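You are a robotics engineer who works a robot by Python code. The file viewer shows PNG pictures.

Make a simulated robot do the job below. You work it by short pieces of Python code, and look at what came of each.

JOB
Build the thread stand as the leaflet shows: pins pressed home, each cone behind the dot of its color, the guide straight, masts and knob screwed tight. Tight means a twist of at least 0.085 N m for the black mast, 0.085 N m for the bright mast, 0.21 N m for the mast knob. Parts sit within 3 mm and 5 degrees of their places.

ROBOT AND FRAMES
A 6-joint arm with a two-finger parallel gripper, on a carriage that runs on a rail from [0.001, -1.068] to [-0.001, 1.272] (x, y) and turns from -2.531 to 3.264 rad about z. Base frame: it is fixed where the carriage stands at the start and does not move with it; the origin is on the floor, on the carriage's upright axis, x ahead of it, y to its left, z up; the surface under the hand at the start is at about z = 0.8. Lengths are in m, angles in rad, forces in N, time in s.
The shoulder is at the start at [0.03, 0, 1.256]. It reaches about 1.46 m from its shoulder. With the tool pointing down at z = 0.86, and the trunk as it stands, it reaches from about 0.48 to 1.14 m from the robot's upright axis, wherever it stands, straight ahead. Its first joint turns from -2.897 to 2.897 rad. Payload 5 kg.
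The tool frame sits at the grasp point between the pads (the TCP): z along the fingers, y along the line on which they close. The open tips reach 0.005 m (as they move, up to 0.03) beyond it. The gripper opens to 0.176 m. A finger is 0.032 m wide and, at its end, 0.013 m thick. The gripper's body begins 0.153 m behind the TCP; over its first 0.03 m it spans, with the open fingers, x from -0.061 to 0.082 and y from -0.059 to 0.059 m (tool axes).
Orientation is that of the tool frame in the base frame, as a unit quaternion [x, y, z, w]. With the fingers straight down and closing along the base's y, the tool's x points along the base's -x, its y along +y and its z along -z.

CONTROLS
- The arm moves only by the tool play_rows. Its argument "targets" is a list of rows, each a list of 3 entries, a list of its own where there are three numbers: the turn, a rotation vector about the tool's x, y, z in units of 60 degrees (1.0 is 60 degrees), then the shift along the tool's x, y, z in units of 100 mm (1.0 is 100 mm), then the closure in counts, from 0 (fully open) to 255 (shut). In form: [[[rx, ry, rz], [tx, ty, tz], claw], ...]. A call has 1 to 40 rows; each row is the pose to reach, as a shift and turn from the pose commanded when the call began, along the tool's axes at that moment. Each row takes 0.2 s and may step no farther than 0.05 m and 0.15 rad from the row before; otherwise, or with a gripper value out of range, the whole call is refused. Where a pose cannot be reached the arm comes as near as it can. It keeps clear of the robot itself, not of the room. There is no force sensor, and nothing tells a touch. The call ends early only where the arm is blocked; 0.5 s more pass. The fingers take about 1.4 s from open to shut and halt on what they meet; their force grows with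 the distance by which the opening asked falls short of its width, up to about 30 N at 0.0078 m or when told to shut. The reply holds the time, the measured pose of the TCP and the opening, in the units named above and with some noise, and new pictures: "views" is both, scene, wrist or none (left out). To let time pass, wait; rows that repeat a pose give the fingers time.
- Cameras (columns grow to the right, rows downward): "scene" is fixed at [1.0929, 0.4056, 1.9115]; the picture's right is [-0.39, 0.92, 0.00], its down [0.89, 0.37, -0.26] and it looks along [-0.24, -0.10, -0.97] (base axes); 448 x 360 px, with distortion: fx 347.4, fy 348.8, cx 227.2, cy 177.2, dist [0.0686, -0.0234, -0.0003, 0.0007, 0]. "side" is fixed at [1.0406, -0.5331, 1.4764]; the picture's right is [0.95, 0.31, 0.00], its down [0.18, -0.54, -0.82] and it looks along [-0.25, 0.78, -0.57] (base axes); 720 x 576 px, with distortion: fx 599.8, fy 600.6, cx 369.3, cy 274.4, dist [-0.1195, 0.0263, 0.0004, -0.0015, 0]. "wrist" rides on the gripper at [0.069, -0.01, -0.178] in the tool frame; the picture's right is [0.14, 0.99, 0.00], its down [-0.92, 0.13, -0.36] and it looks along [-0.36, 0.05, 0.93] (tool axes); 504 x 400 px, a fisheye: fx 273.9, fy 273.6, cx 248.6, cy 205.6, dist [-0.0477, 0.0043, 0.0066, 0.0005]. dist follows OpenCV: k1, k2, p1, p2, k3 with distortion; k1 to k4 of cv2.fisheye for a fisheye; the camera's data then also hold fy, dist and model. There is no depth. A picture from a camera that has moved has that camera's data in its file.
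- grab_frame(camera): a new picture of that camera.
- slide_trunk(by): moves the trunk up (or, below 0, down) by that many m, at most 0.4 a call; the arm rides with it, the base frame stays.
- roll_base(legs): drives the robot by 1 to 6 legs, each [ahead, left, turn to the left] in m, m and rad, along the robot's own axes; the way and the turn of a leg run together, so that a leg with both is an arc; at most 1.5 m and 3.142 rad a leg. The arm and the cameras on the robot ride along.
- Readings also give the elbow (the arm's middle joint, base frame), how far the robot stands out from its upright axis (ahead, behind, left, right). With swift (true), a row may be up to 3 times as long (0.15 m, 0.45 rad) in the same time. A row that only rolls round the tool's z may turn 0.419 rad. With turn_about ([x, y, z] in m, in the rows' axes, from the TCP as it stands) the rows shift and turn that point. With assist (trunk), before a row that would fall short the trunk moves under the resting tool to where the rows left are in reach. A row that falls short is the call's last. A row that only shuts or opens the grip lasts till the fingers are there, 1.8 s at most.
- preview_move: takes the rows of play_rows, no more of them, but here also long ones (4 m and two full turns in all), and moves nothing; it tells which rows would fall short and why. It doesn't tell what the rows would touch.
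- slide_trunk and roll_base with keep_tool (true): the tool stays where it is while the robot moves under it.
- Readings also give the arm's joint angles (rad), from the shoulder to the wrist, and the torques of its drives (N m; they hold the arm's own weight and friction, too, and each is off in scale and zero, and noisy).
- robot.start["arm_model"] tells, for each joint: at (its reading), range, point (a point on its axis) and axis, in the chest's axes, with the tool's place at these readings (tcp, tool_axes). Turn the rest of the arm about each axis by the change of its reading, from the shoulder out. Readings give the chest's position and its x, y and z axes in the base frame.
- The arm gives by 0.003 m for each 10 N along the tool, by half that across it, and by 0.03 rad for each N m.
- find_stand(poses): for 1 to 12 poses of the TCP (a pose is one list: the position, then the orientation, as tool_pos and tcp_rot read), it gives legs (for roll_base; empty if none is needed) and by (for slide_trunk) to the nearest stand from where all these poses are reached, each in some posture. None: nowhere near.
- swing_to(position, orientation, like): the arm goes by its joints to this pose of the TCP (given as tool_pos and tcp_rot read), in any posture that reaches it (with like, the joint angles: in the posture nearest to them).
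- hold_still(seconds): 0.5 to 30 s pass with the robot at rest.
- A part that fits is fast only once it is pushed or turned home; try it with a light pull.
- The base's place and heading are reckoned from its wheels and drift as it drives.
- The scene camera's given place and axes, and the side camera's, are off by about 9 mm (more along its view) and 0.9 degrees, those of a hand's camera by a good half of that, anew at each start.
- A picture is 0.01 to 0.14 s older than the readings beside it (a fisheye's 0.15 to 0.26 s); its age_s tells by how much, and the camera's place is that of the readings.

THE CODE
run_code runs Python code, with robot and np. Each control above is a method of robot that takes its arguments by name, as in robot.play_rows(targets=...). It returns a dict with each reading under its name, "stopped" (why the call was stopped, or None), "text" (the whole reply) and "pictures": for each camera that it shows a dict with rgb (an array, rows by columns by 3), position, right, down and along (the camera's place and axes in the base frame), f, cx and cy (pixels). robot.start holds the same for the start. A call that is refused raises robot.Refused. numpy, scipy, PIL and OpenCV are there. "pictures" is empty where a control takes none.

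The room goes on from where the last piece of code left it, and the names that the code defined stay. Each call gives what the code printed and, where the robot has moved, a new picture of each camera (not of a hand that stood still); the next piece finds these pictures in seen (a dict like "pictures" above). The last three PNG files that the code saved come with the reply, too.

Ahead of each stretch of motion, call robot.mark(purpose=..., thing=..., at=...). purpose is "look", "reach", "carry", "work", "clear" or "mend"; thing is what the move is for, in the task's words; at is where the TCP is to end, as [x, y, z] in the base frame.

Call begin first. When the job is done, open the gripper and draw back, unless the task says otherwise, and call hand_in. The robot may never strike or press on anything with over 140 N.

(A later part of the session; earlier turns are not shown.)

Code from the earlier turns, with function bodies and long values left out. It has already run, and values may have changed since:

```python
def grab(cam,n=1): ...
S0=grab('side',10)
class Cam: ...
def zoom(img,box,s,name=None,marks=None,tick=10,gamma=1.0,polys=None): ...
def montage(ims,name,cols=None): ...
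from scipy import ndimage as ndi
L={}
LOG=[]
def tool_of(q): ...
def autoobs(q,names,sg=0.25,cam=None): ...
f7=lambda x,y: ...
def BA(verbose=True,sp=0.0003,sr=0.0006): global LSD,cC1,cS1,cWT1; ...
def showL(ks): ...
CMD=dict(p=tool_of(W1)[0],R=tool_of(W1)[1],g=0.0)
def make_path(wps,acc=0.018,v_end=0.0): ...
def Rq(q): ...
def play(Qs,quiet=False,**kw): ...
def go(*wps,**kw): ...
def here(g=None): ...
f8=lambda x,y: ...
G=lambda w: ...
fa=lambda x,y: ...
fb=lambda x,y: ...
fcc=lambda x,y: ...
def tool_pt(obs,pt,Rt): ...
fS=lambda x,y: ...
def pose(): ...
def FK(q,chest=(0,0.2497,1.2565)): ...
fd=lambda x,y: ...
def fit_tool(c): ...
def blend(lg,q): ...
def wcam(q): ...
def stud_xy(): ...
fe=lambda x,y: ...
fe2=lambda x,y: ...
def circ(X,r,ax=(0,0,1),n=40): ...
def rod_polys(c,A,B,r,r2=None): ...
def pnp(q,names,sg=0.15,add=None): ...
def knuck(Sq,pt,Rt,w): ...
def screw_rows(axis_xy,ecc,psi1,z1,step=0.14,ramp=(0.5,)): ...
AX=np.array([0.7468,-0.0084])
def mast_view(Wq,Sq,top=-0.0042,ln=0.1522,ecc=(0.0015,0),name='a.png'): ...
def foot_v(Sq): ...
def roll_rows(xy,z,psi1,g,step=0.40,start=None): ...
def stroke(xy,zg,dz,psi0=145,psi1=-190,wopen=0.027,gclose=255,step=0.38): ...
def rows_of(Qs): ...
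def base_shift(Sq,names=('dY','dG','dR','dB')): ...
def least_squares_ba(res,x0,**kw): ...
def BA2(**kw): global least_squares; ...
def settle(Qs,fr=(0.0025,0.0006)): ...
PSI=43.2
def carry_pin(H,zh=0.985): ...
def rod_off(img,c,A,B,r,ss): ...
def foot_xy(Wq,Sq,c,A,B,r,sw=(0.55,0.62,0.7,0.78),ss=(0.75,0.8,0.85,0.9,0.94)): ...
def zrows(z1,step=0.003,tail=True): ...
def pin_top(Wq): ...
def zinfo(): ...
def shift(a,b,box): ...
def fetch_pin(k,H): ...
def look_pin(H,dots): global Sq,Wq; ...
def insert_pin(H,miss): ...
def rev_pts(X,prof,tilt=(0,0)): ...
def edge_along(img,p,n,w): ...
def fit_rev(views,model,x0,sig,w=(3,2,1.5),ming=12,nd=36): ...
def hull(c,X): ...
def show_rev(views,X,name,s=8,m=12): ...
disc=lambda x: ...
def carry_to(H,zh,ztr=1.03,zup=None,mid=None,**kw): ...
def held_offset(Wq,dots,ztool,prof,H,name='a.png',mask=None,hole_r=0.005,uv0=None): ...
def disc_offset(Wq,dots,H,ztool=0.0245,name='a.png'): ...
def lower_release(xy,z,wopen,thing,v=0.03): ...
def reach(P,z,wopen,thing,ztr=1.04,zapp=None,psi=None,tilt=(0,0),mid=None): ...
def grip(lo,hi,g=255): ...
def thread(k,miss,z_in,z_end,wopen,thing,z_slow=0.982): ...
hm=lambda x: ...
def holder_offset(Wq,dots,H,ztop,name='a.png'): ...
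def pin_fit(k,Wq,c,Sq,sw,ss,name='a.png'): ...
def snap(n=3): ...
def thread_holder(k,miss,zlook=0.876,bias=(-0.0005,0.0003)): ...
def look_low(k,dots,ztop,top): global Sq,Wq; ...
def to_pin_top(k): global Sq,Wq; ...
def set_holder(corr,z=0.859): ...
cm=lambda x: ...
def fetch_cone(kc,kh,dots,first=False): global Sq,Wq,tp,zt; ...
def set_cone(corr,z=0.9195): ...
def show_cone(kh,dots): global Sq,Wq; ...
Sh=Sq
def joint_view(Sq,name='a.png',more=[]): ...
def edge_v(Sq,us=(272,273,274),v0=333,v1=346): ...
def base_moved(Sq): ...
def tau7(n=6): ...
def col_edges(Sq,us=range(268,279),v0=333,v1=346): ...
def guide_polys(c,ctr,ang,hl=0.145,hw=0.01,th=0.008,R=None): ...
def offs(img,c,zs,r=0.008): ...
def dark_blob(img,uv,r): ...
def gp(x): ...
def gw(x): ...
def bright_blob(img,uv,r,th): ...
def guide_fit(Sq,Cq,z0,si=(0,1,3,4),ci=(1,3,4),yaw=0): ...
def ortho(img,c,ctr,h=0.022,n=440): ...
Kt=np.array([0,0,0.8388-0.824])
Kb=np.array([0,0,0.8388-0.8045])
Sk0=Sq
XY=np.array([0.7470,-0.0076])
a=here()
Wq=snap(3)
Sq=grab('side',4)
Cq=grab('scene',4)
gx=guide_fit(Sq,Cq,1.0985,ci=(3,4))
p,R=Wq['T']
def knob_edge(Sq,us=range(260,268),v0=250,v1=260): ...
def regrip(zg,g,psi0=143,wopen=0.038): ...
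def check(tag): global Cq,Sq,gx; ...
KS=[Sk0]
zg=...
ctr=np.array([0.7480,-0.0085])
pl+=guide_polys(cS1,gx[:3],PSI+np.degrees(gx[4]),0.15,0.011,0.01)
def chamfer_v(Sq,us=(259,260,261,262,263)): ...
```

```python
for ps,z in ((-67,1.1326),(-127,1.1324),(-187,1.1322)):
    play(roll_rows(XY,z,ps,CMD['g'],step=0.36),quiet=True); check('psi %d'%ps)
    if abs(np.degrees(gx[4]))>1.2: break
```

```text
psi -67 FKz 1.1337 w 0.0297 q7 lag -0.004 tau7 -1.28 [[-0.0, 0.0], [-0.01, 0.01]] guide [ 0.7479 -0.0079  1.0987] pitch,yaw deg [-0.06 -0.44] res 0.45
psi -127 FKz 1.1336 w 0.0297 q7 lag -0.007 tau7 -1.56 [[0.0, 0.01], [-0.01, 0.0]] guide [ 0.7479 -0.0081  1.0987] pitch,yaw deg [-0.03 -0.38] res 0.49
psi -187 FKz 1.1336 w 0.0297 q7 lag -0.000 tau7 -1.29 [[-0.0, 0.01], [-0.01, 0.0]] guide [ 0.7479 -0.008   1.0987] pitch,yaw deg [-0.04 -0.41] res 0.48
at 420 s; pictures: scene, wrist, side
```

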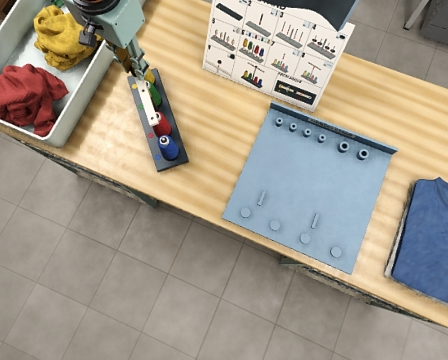

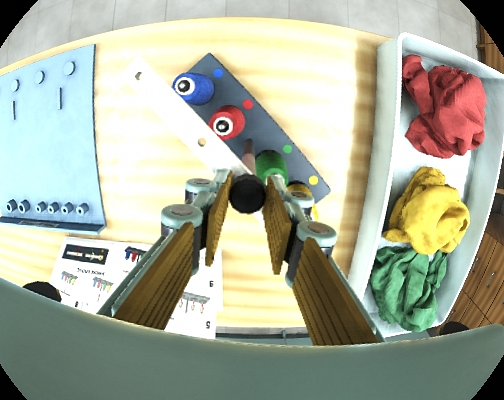

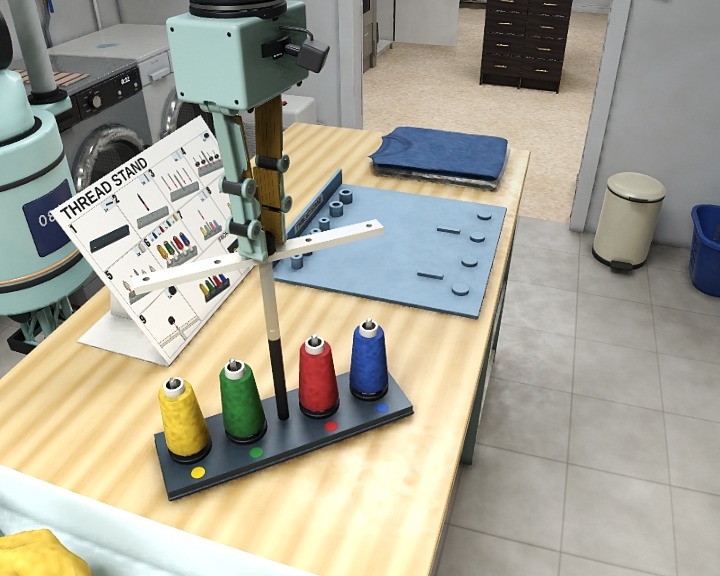

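```python
regrip(1.1325,255); check('gripped'); KS.append(Sq)
print([round(chamfer_v(s),2) for s in KS])
montage([zoom(s['avg'],(248,232,280,266),14,None,gamma=0.7,polys=p_,tick=5) for s,p_ in ((KS[-2],None),(Sq,None),(Sq,pl))],'b.png')
```

```text
gripped FKz 1.1337 w 0.0297 q7 lag -0.002 tau7 -1.21 [[-0.0, 0.01], [-0.01, 0.01]] guide [ 0.748  -0.0079  1.0988] pitch,yaw deg [-0.02 -0.38] res 0.44
[np.float64(241.05), np.float64(241.8), np.float64(242.63), np.float64(243.54), np.float64(244.38)]
at 425 s; pictures: scene, wrist, side, b.png
```

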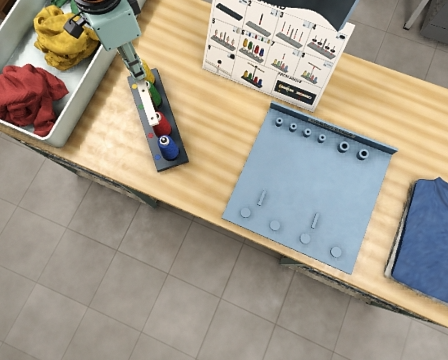

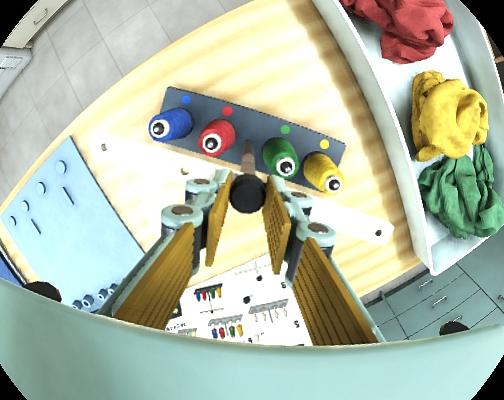

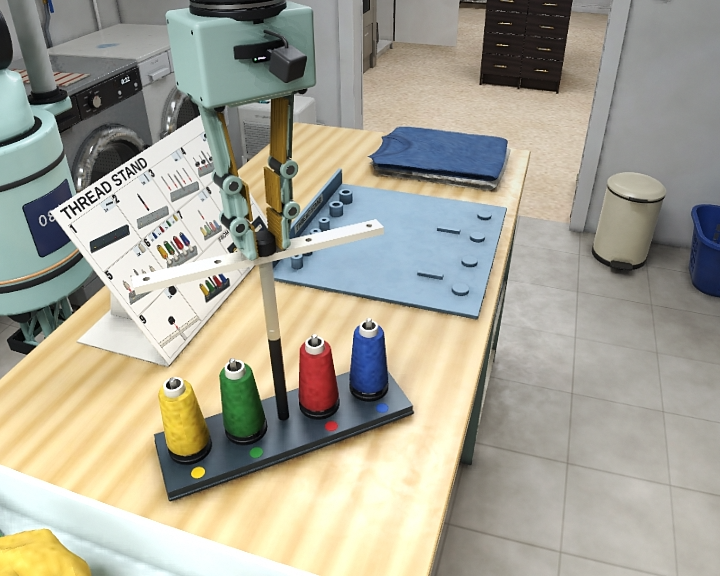

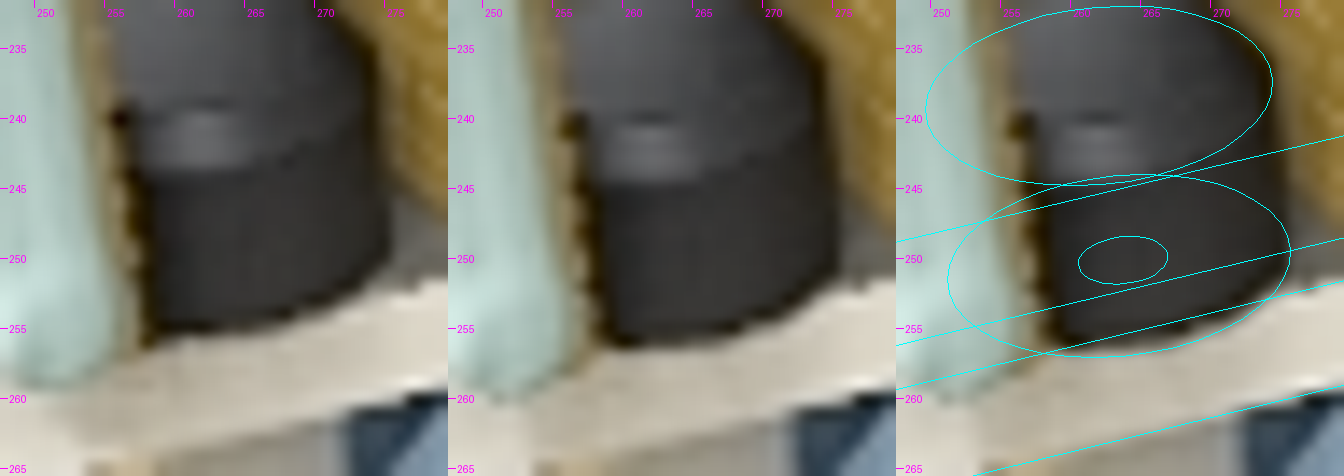

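```python
def turn_by(d,z=None,step=0.2):
    ps=CMD['psi']-d; a=here(); n=max(2,int(np.ceil(np.radians(abs(d))/step))); out=[]
    for t in np.linspace(0,1,n+1)[1:]:
        b=a.copy(); b[3]=np.radians(CMD['psi']-d*t); b[2]=a[2]+((z or a[2])-a[2])*t; out.append(b)
    play(np.array(out),quiet=True); check('psi %d'%ps)
    lg=LOG[-1]; return lg['joint torques'][-1], -np.radians(CMD['psi'])-lg['joint angles'][0]-lg['joint angles'][-1]
for i in range(8):
    t7,lag=turn_by(30,z=1.1318)
    if t7>-1.08 or lag>0.009 or abs(np.degrees(gx[4]))>1.0 or np.abs(base_moved(Sq)).max()>0.15: break
```

```text
psi 113 FKz 1.1334 w 0.0297 q7 lag -0.005 tau7 -1.29 [[0.01, 0.01], [-0.01, 0.01]] guide [ 0.7476 -0.0077  1.0987] pitch,yaw deg [-0.06 -0.44] res 0.47
psi 83 FKz 1.1329 w 0.0297 q7 lag -0.008 tau7 -1.38 [[-0.01, 0.0], [-0.0, 0.02]] guide [ 0.7481 -0.008   1.0988] pitch,yaw deg [ 0.02 -0.35] res 0.41
psi 53 FKz 1.1337 w 0.0297 q7 lag -0.005 tau7 -1.39 [[0.0, 0.0], [0.0, 0.02]] guide [ 0.7484 -0.0083  1.0989] pitch,yaw deg [ 0.14 -0.21] res 0.37
psi 23 FKz 1.1336 w 0.0297 q7 lag -0.002 tau7 -1.24 [[-0.0, 0.0], [-0.0, 0.02]] guide [ 0.7482 -0.0082  1.0988] pitch,yaw deg [ 0.01 -0.47] res 0.46
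psi -6 FKz 1.1336 w 0.0293 q7 lag 0.015 tau7 -1.03 [[-0.0, 0.0], [-0.0, 0.01]] guide [ 0.7477 -0.0085  1.0989] pitch,yaw deg [-0.17 -0.69] res 0.43
at 430 s; pictures: scene, wrist, side
```

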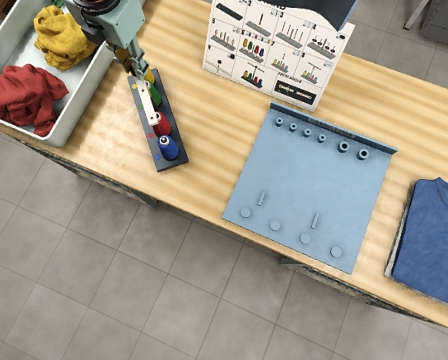

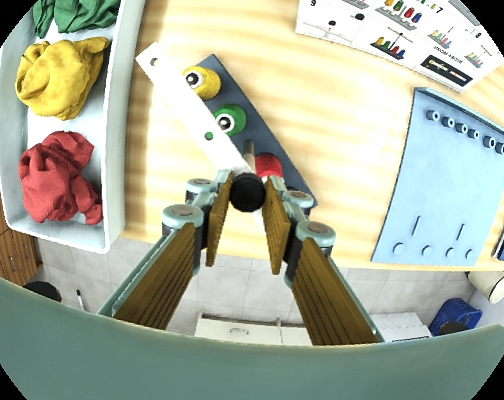

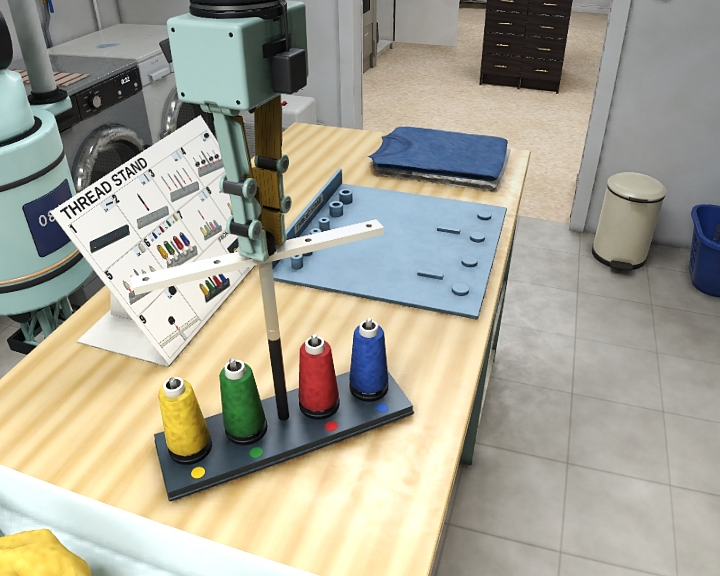

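```python
def rest(n=3):
    tt=[robot.hold_still(seconds=0.5) for i in range(n)]
    print('  rest tau7',[t['joint torques'][-1] for t in tt],'lag',[round(-np.radians(CMD['psi'])-t['joint angles'][0]-t['joint angles'][-1],4) for t in tt],'w',tt[-1]['gripper_width'])
rest(2)
Wa=snap(3)
turn_by(12,step=0.08); rest(2)
Wb=snap(3)
montage([zoom(w['avg'],(215,160,280,225),9,None,gamma=0.5) for w in (Wa,Wb)],'a.png')
```

```text
rest tau7 [-0.88, -1.0] lag [np.float64(0.0072), np.float64(0.0052)] w 0.0287
act [ 0.7484 -0.0083  1.1338] err mm [ 1.4 -0.7  2. ] rot err mrad [-2.5  3.  14.7]
psi -18 FKz 1.1330 w 0.0291 q7 lag 0.017 tau7 -0.74 [[-0.01, 0.01], [-0.0, 0.02]] guide [ 0.7477 -0.0085  1.0989] pitch,yaw deg [-0.12 -0.7 ] res 0.52
  rest tau7 [-0.81, -0.93] lag [np.float64(0.0136), np.float64(0.0116)] w 0.0291
act [ 0.7476 -0.0086  1.133 ] err mm [ 0.6 -1.   1.2] rot err mrad [-2.8 -0.2 17.5]
at 433 s; pictures: scene, wrist, side, a.png
```

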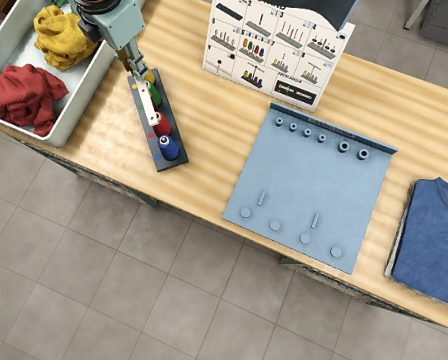

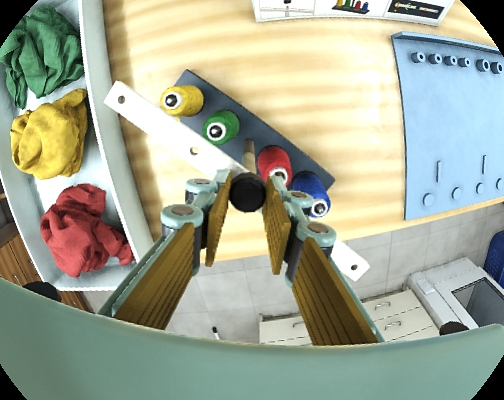

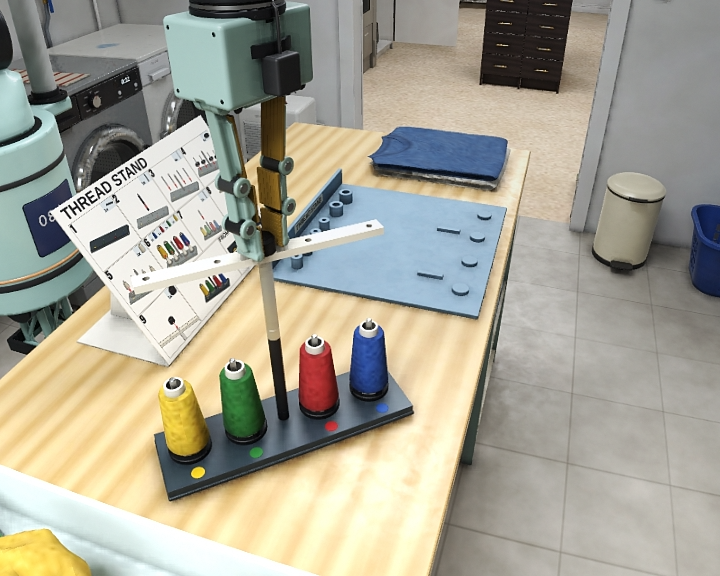

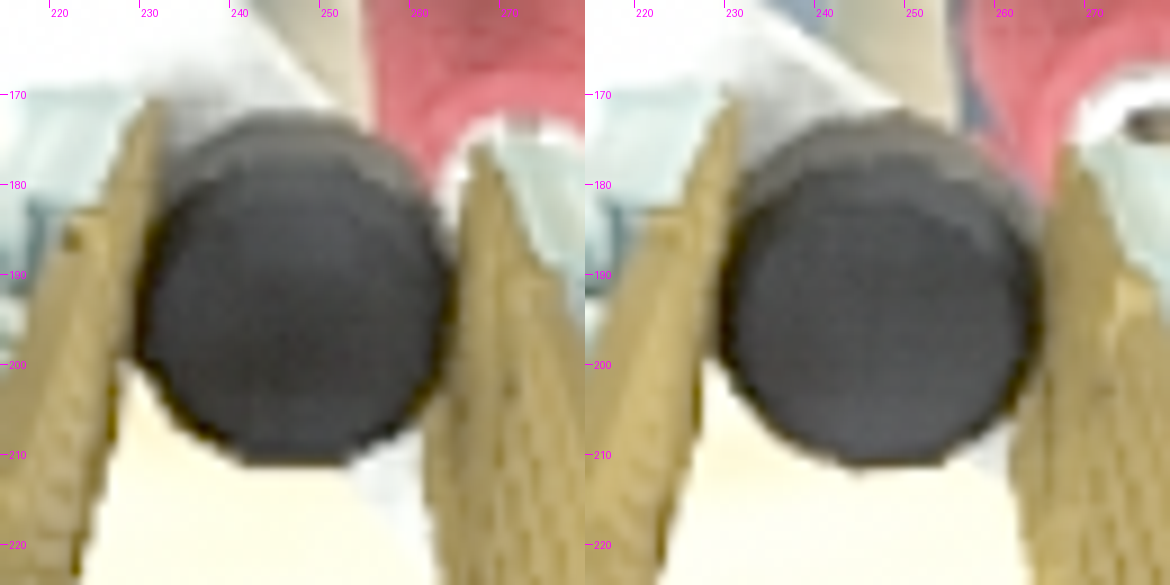

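```python
E=[0.70,0.10,1.25]
robot.mark(purpose='clear',thing='mast knob',at=E)
play([here(G(0.042))],quiet=True)
Qs=make_path([dict(p=[XY[0],XY[1],1.15],v=0.02,r=0.002),dict(p=[XY[0],XY[1],1.215],g=G(0.06),r=0.035),dict(p=E,g=G(0.11))])
play(Qs)
Sq=grab('side',8); Cq=grab('scene',8); Wq=snap(3)
gx=guide_fit(Sq,Cq,1.0985,ci=(0,1,3,4)); print(base_moved(Sq))
zoom(Sq['avg'],(115,200,435,510),3.6,'a.png',tick=50)
zoom(Cq['avg'],(95,10,215,180),6,'b.png',tick=20)
print(chamfer_v(Sq))
```

```text
7 rows; cmd [0.7  0.1  1.25] psi -19.0
t 435.8 stop None pos [0.7012, 0.0973, 1.2497] psi -19.00 zax [ 0.0043 -0.0109 -0.9999] w 0.1098
   q [0.22, 0.391, 0.0, 1.848, -0.01, 0.895, 0.119] tau [4.0, -39.96, 2.57, -16.62, 0.17, -0.02, -1.21] chest [0.0, 0.2505, 1.2571]
act [0.7014 0.0974 1.2502] err mm [ 1.4 -2.6  0.2] rot err mrad [-9.7 -4.8  0. ]
guide [ 0.748  -0.0085  1.0989] pitch,yaw deg [-0.04 -0.38] res 0.61
[[-0.0, -0.0], [0.0, 0.02]]
244.87269648738547
at 436 s; pictures: scene, wrist, side, a.png, b.png
```

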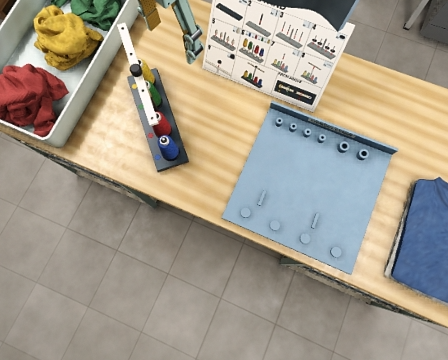

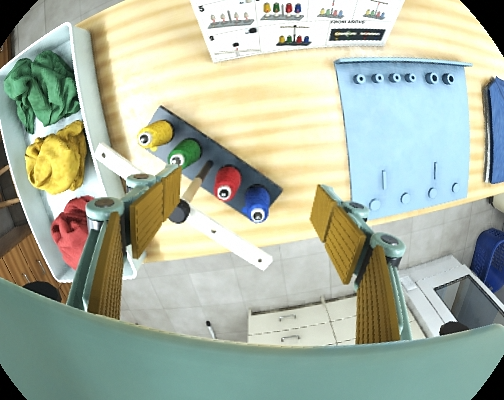

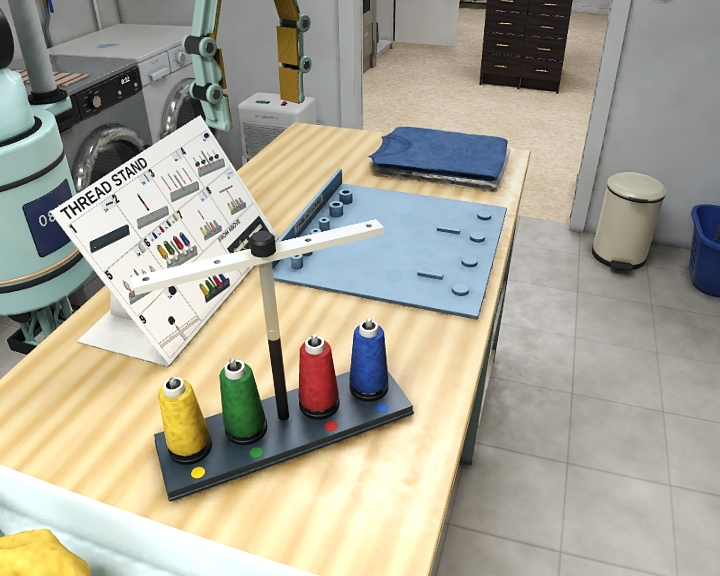

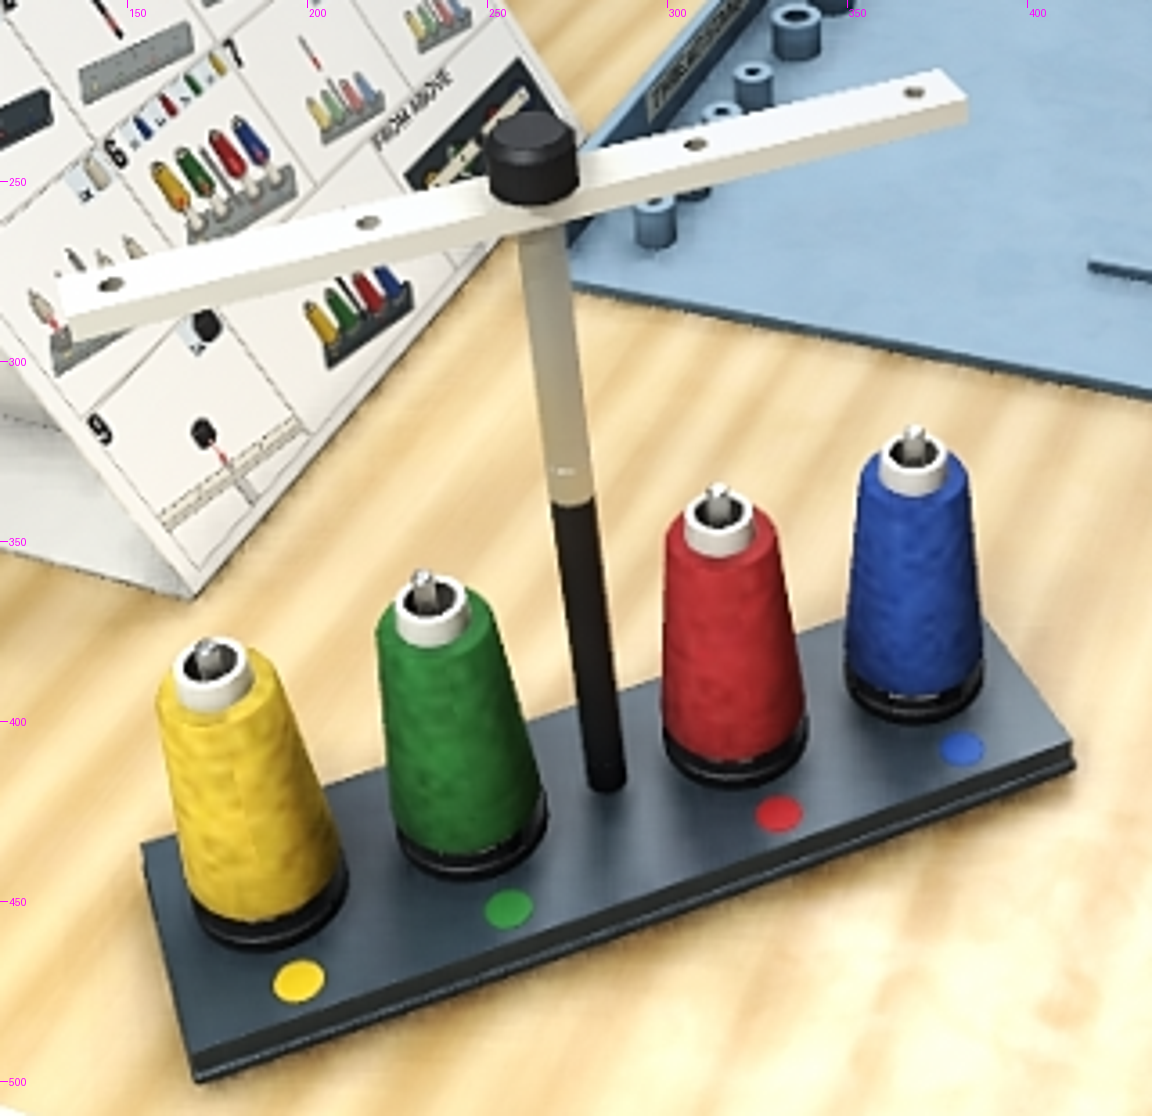

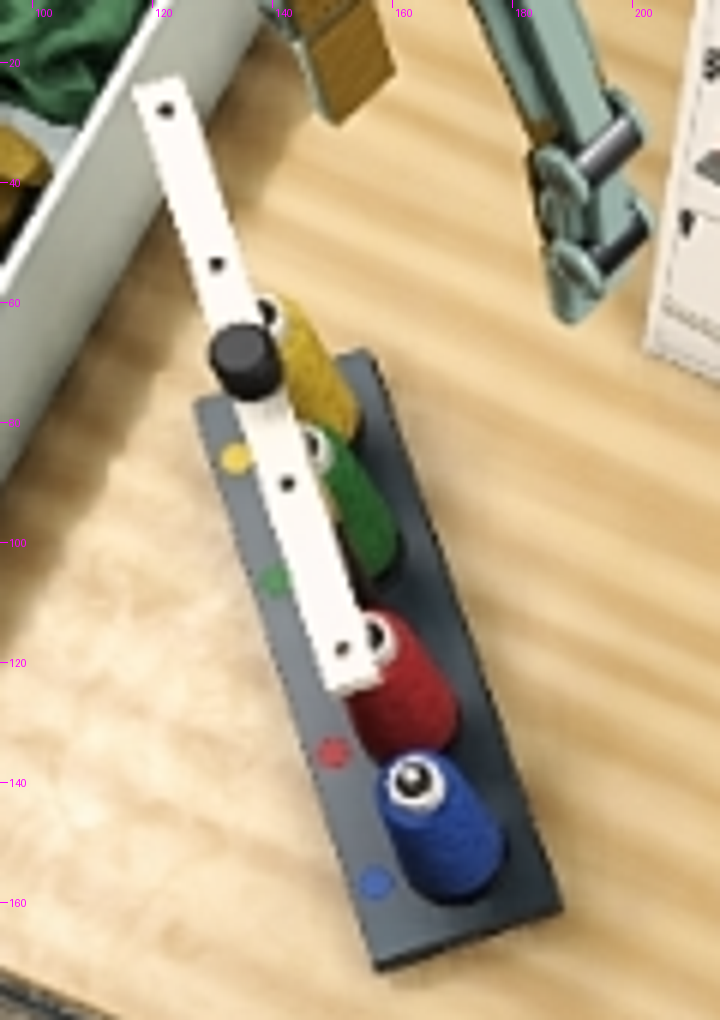

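```python
ims=[]
for k in 'YGRB':
    h=L['h'+k][:2]; top=np.r_[h,0.939]; u,v=cS1.proj(top[None])[0]
    print(k,'moved since step 6 (px)',shift(Sh['avg'],Sq['avg'],(int(u)-14,int(v)-10,int(u)+14,int(v)+25))[0].round(2))
    zz=np.array([0,0,1.])
    pl=[cS1.proj(circ(top,0.0125,zz)),cS1.proj(circ(np.r_[h,0.948],0.0035,zz)),cS1.proj(circ(np.r_[h,0.8172],0.03,zz))]
    ims.append(zoom(Sq['avg'],(u-28,v-18,u+42,v+88),5,None,polys=pl,tick=20))
montage(ims,'a.png')
montage([zoom(S0['avg'],(0,100,560,576),1.3,None,tick=0),zoom(Sq['avg'],(0,100,560,576),1.3,None,tick=0)],'b.png')
for nm,b in dict(leaflet=(70,170,130,230),shirts=(400,125,500,175),basket=(0,470,200,570),tray=(440,280,500,320)).items(): print(nm,shift(S0['avg'],Sq['avg'],b)[0].round(2))
zoom(Cq['avg'],(200,0,360,115),8,'c.png',tick=0)
```

```text
Y moved since step 6 (px) [-0.06 -0.03]
G moved since step 6 (px) [ 0.16 -0.08]
R moved since step 6 (px) [ 0.01 -0.02]
B moved since step 6 (px) [-0.03 -0.  ]
leaflet [0.02 0.18]
shirts [0.04 0.02]
basket [ 0.11 -0.01]
tray [ 0.06 -0.08]
at 436 s; pictures: a.png, b.png, c.png
```

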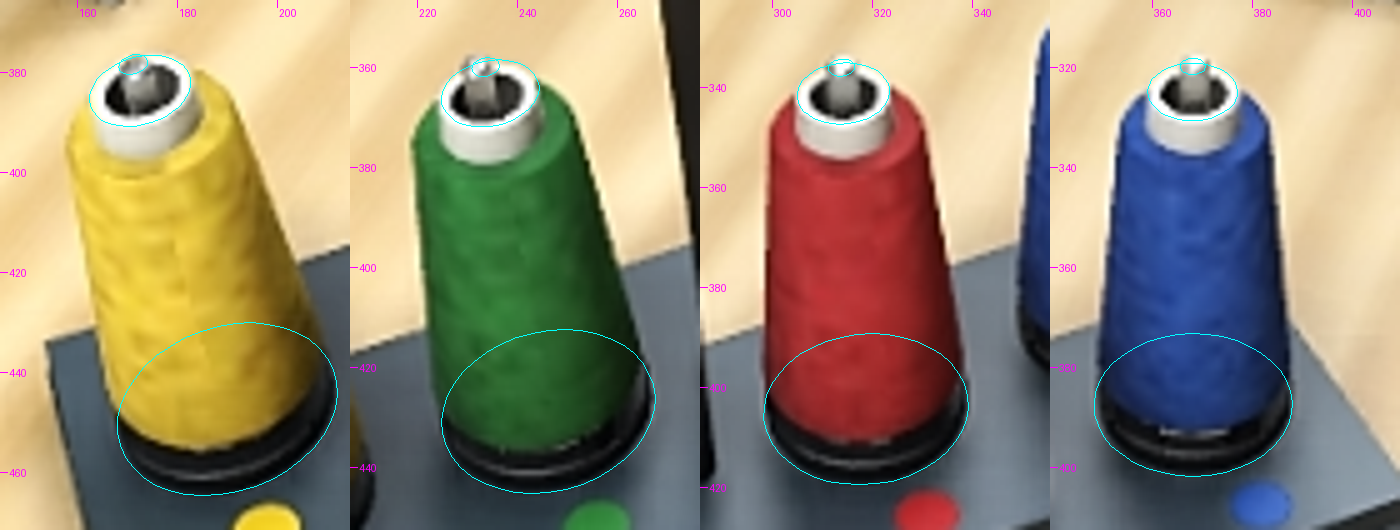

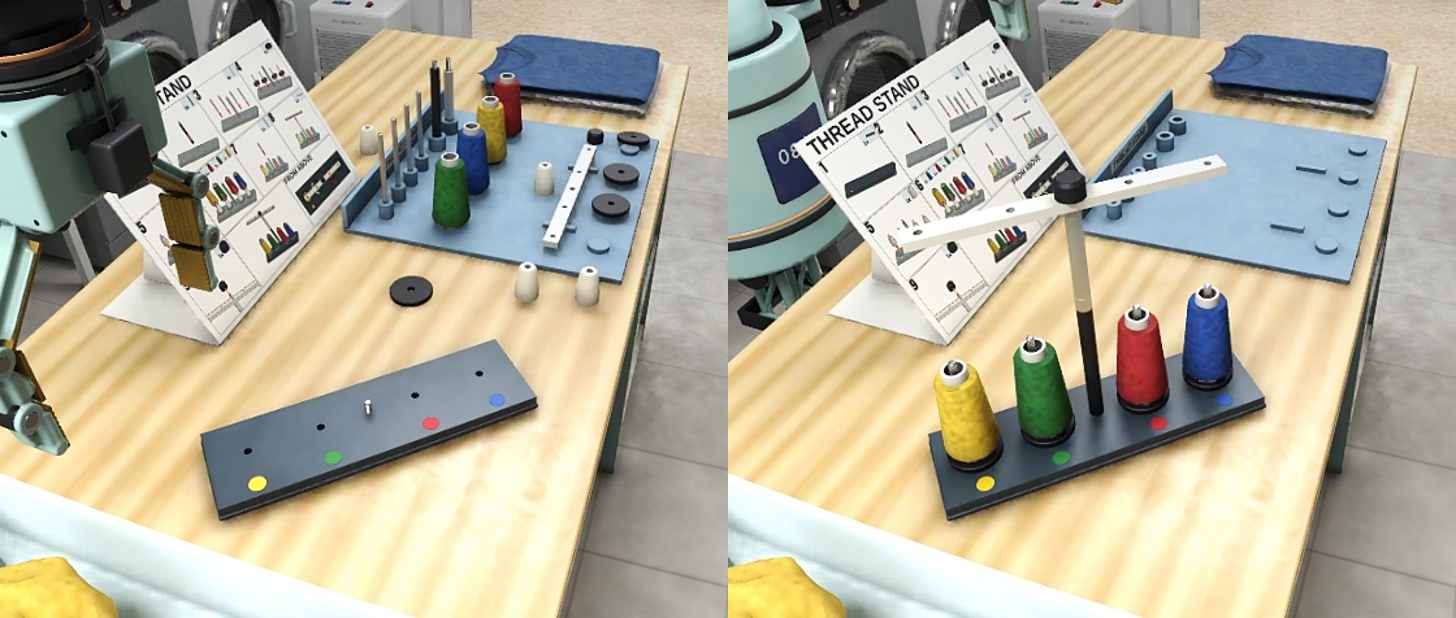

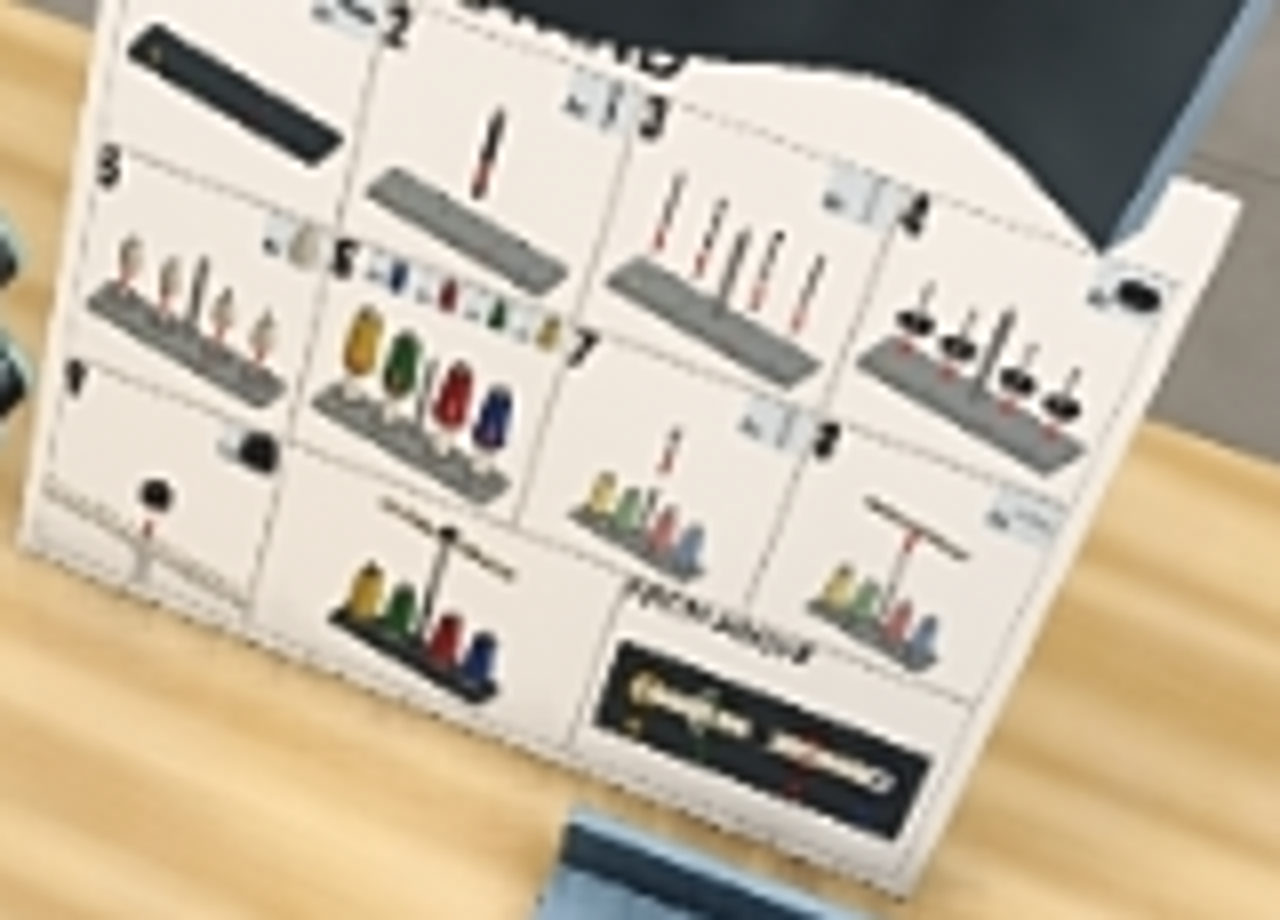

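Request:
hand_in()

```text
Handed in.
```

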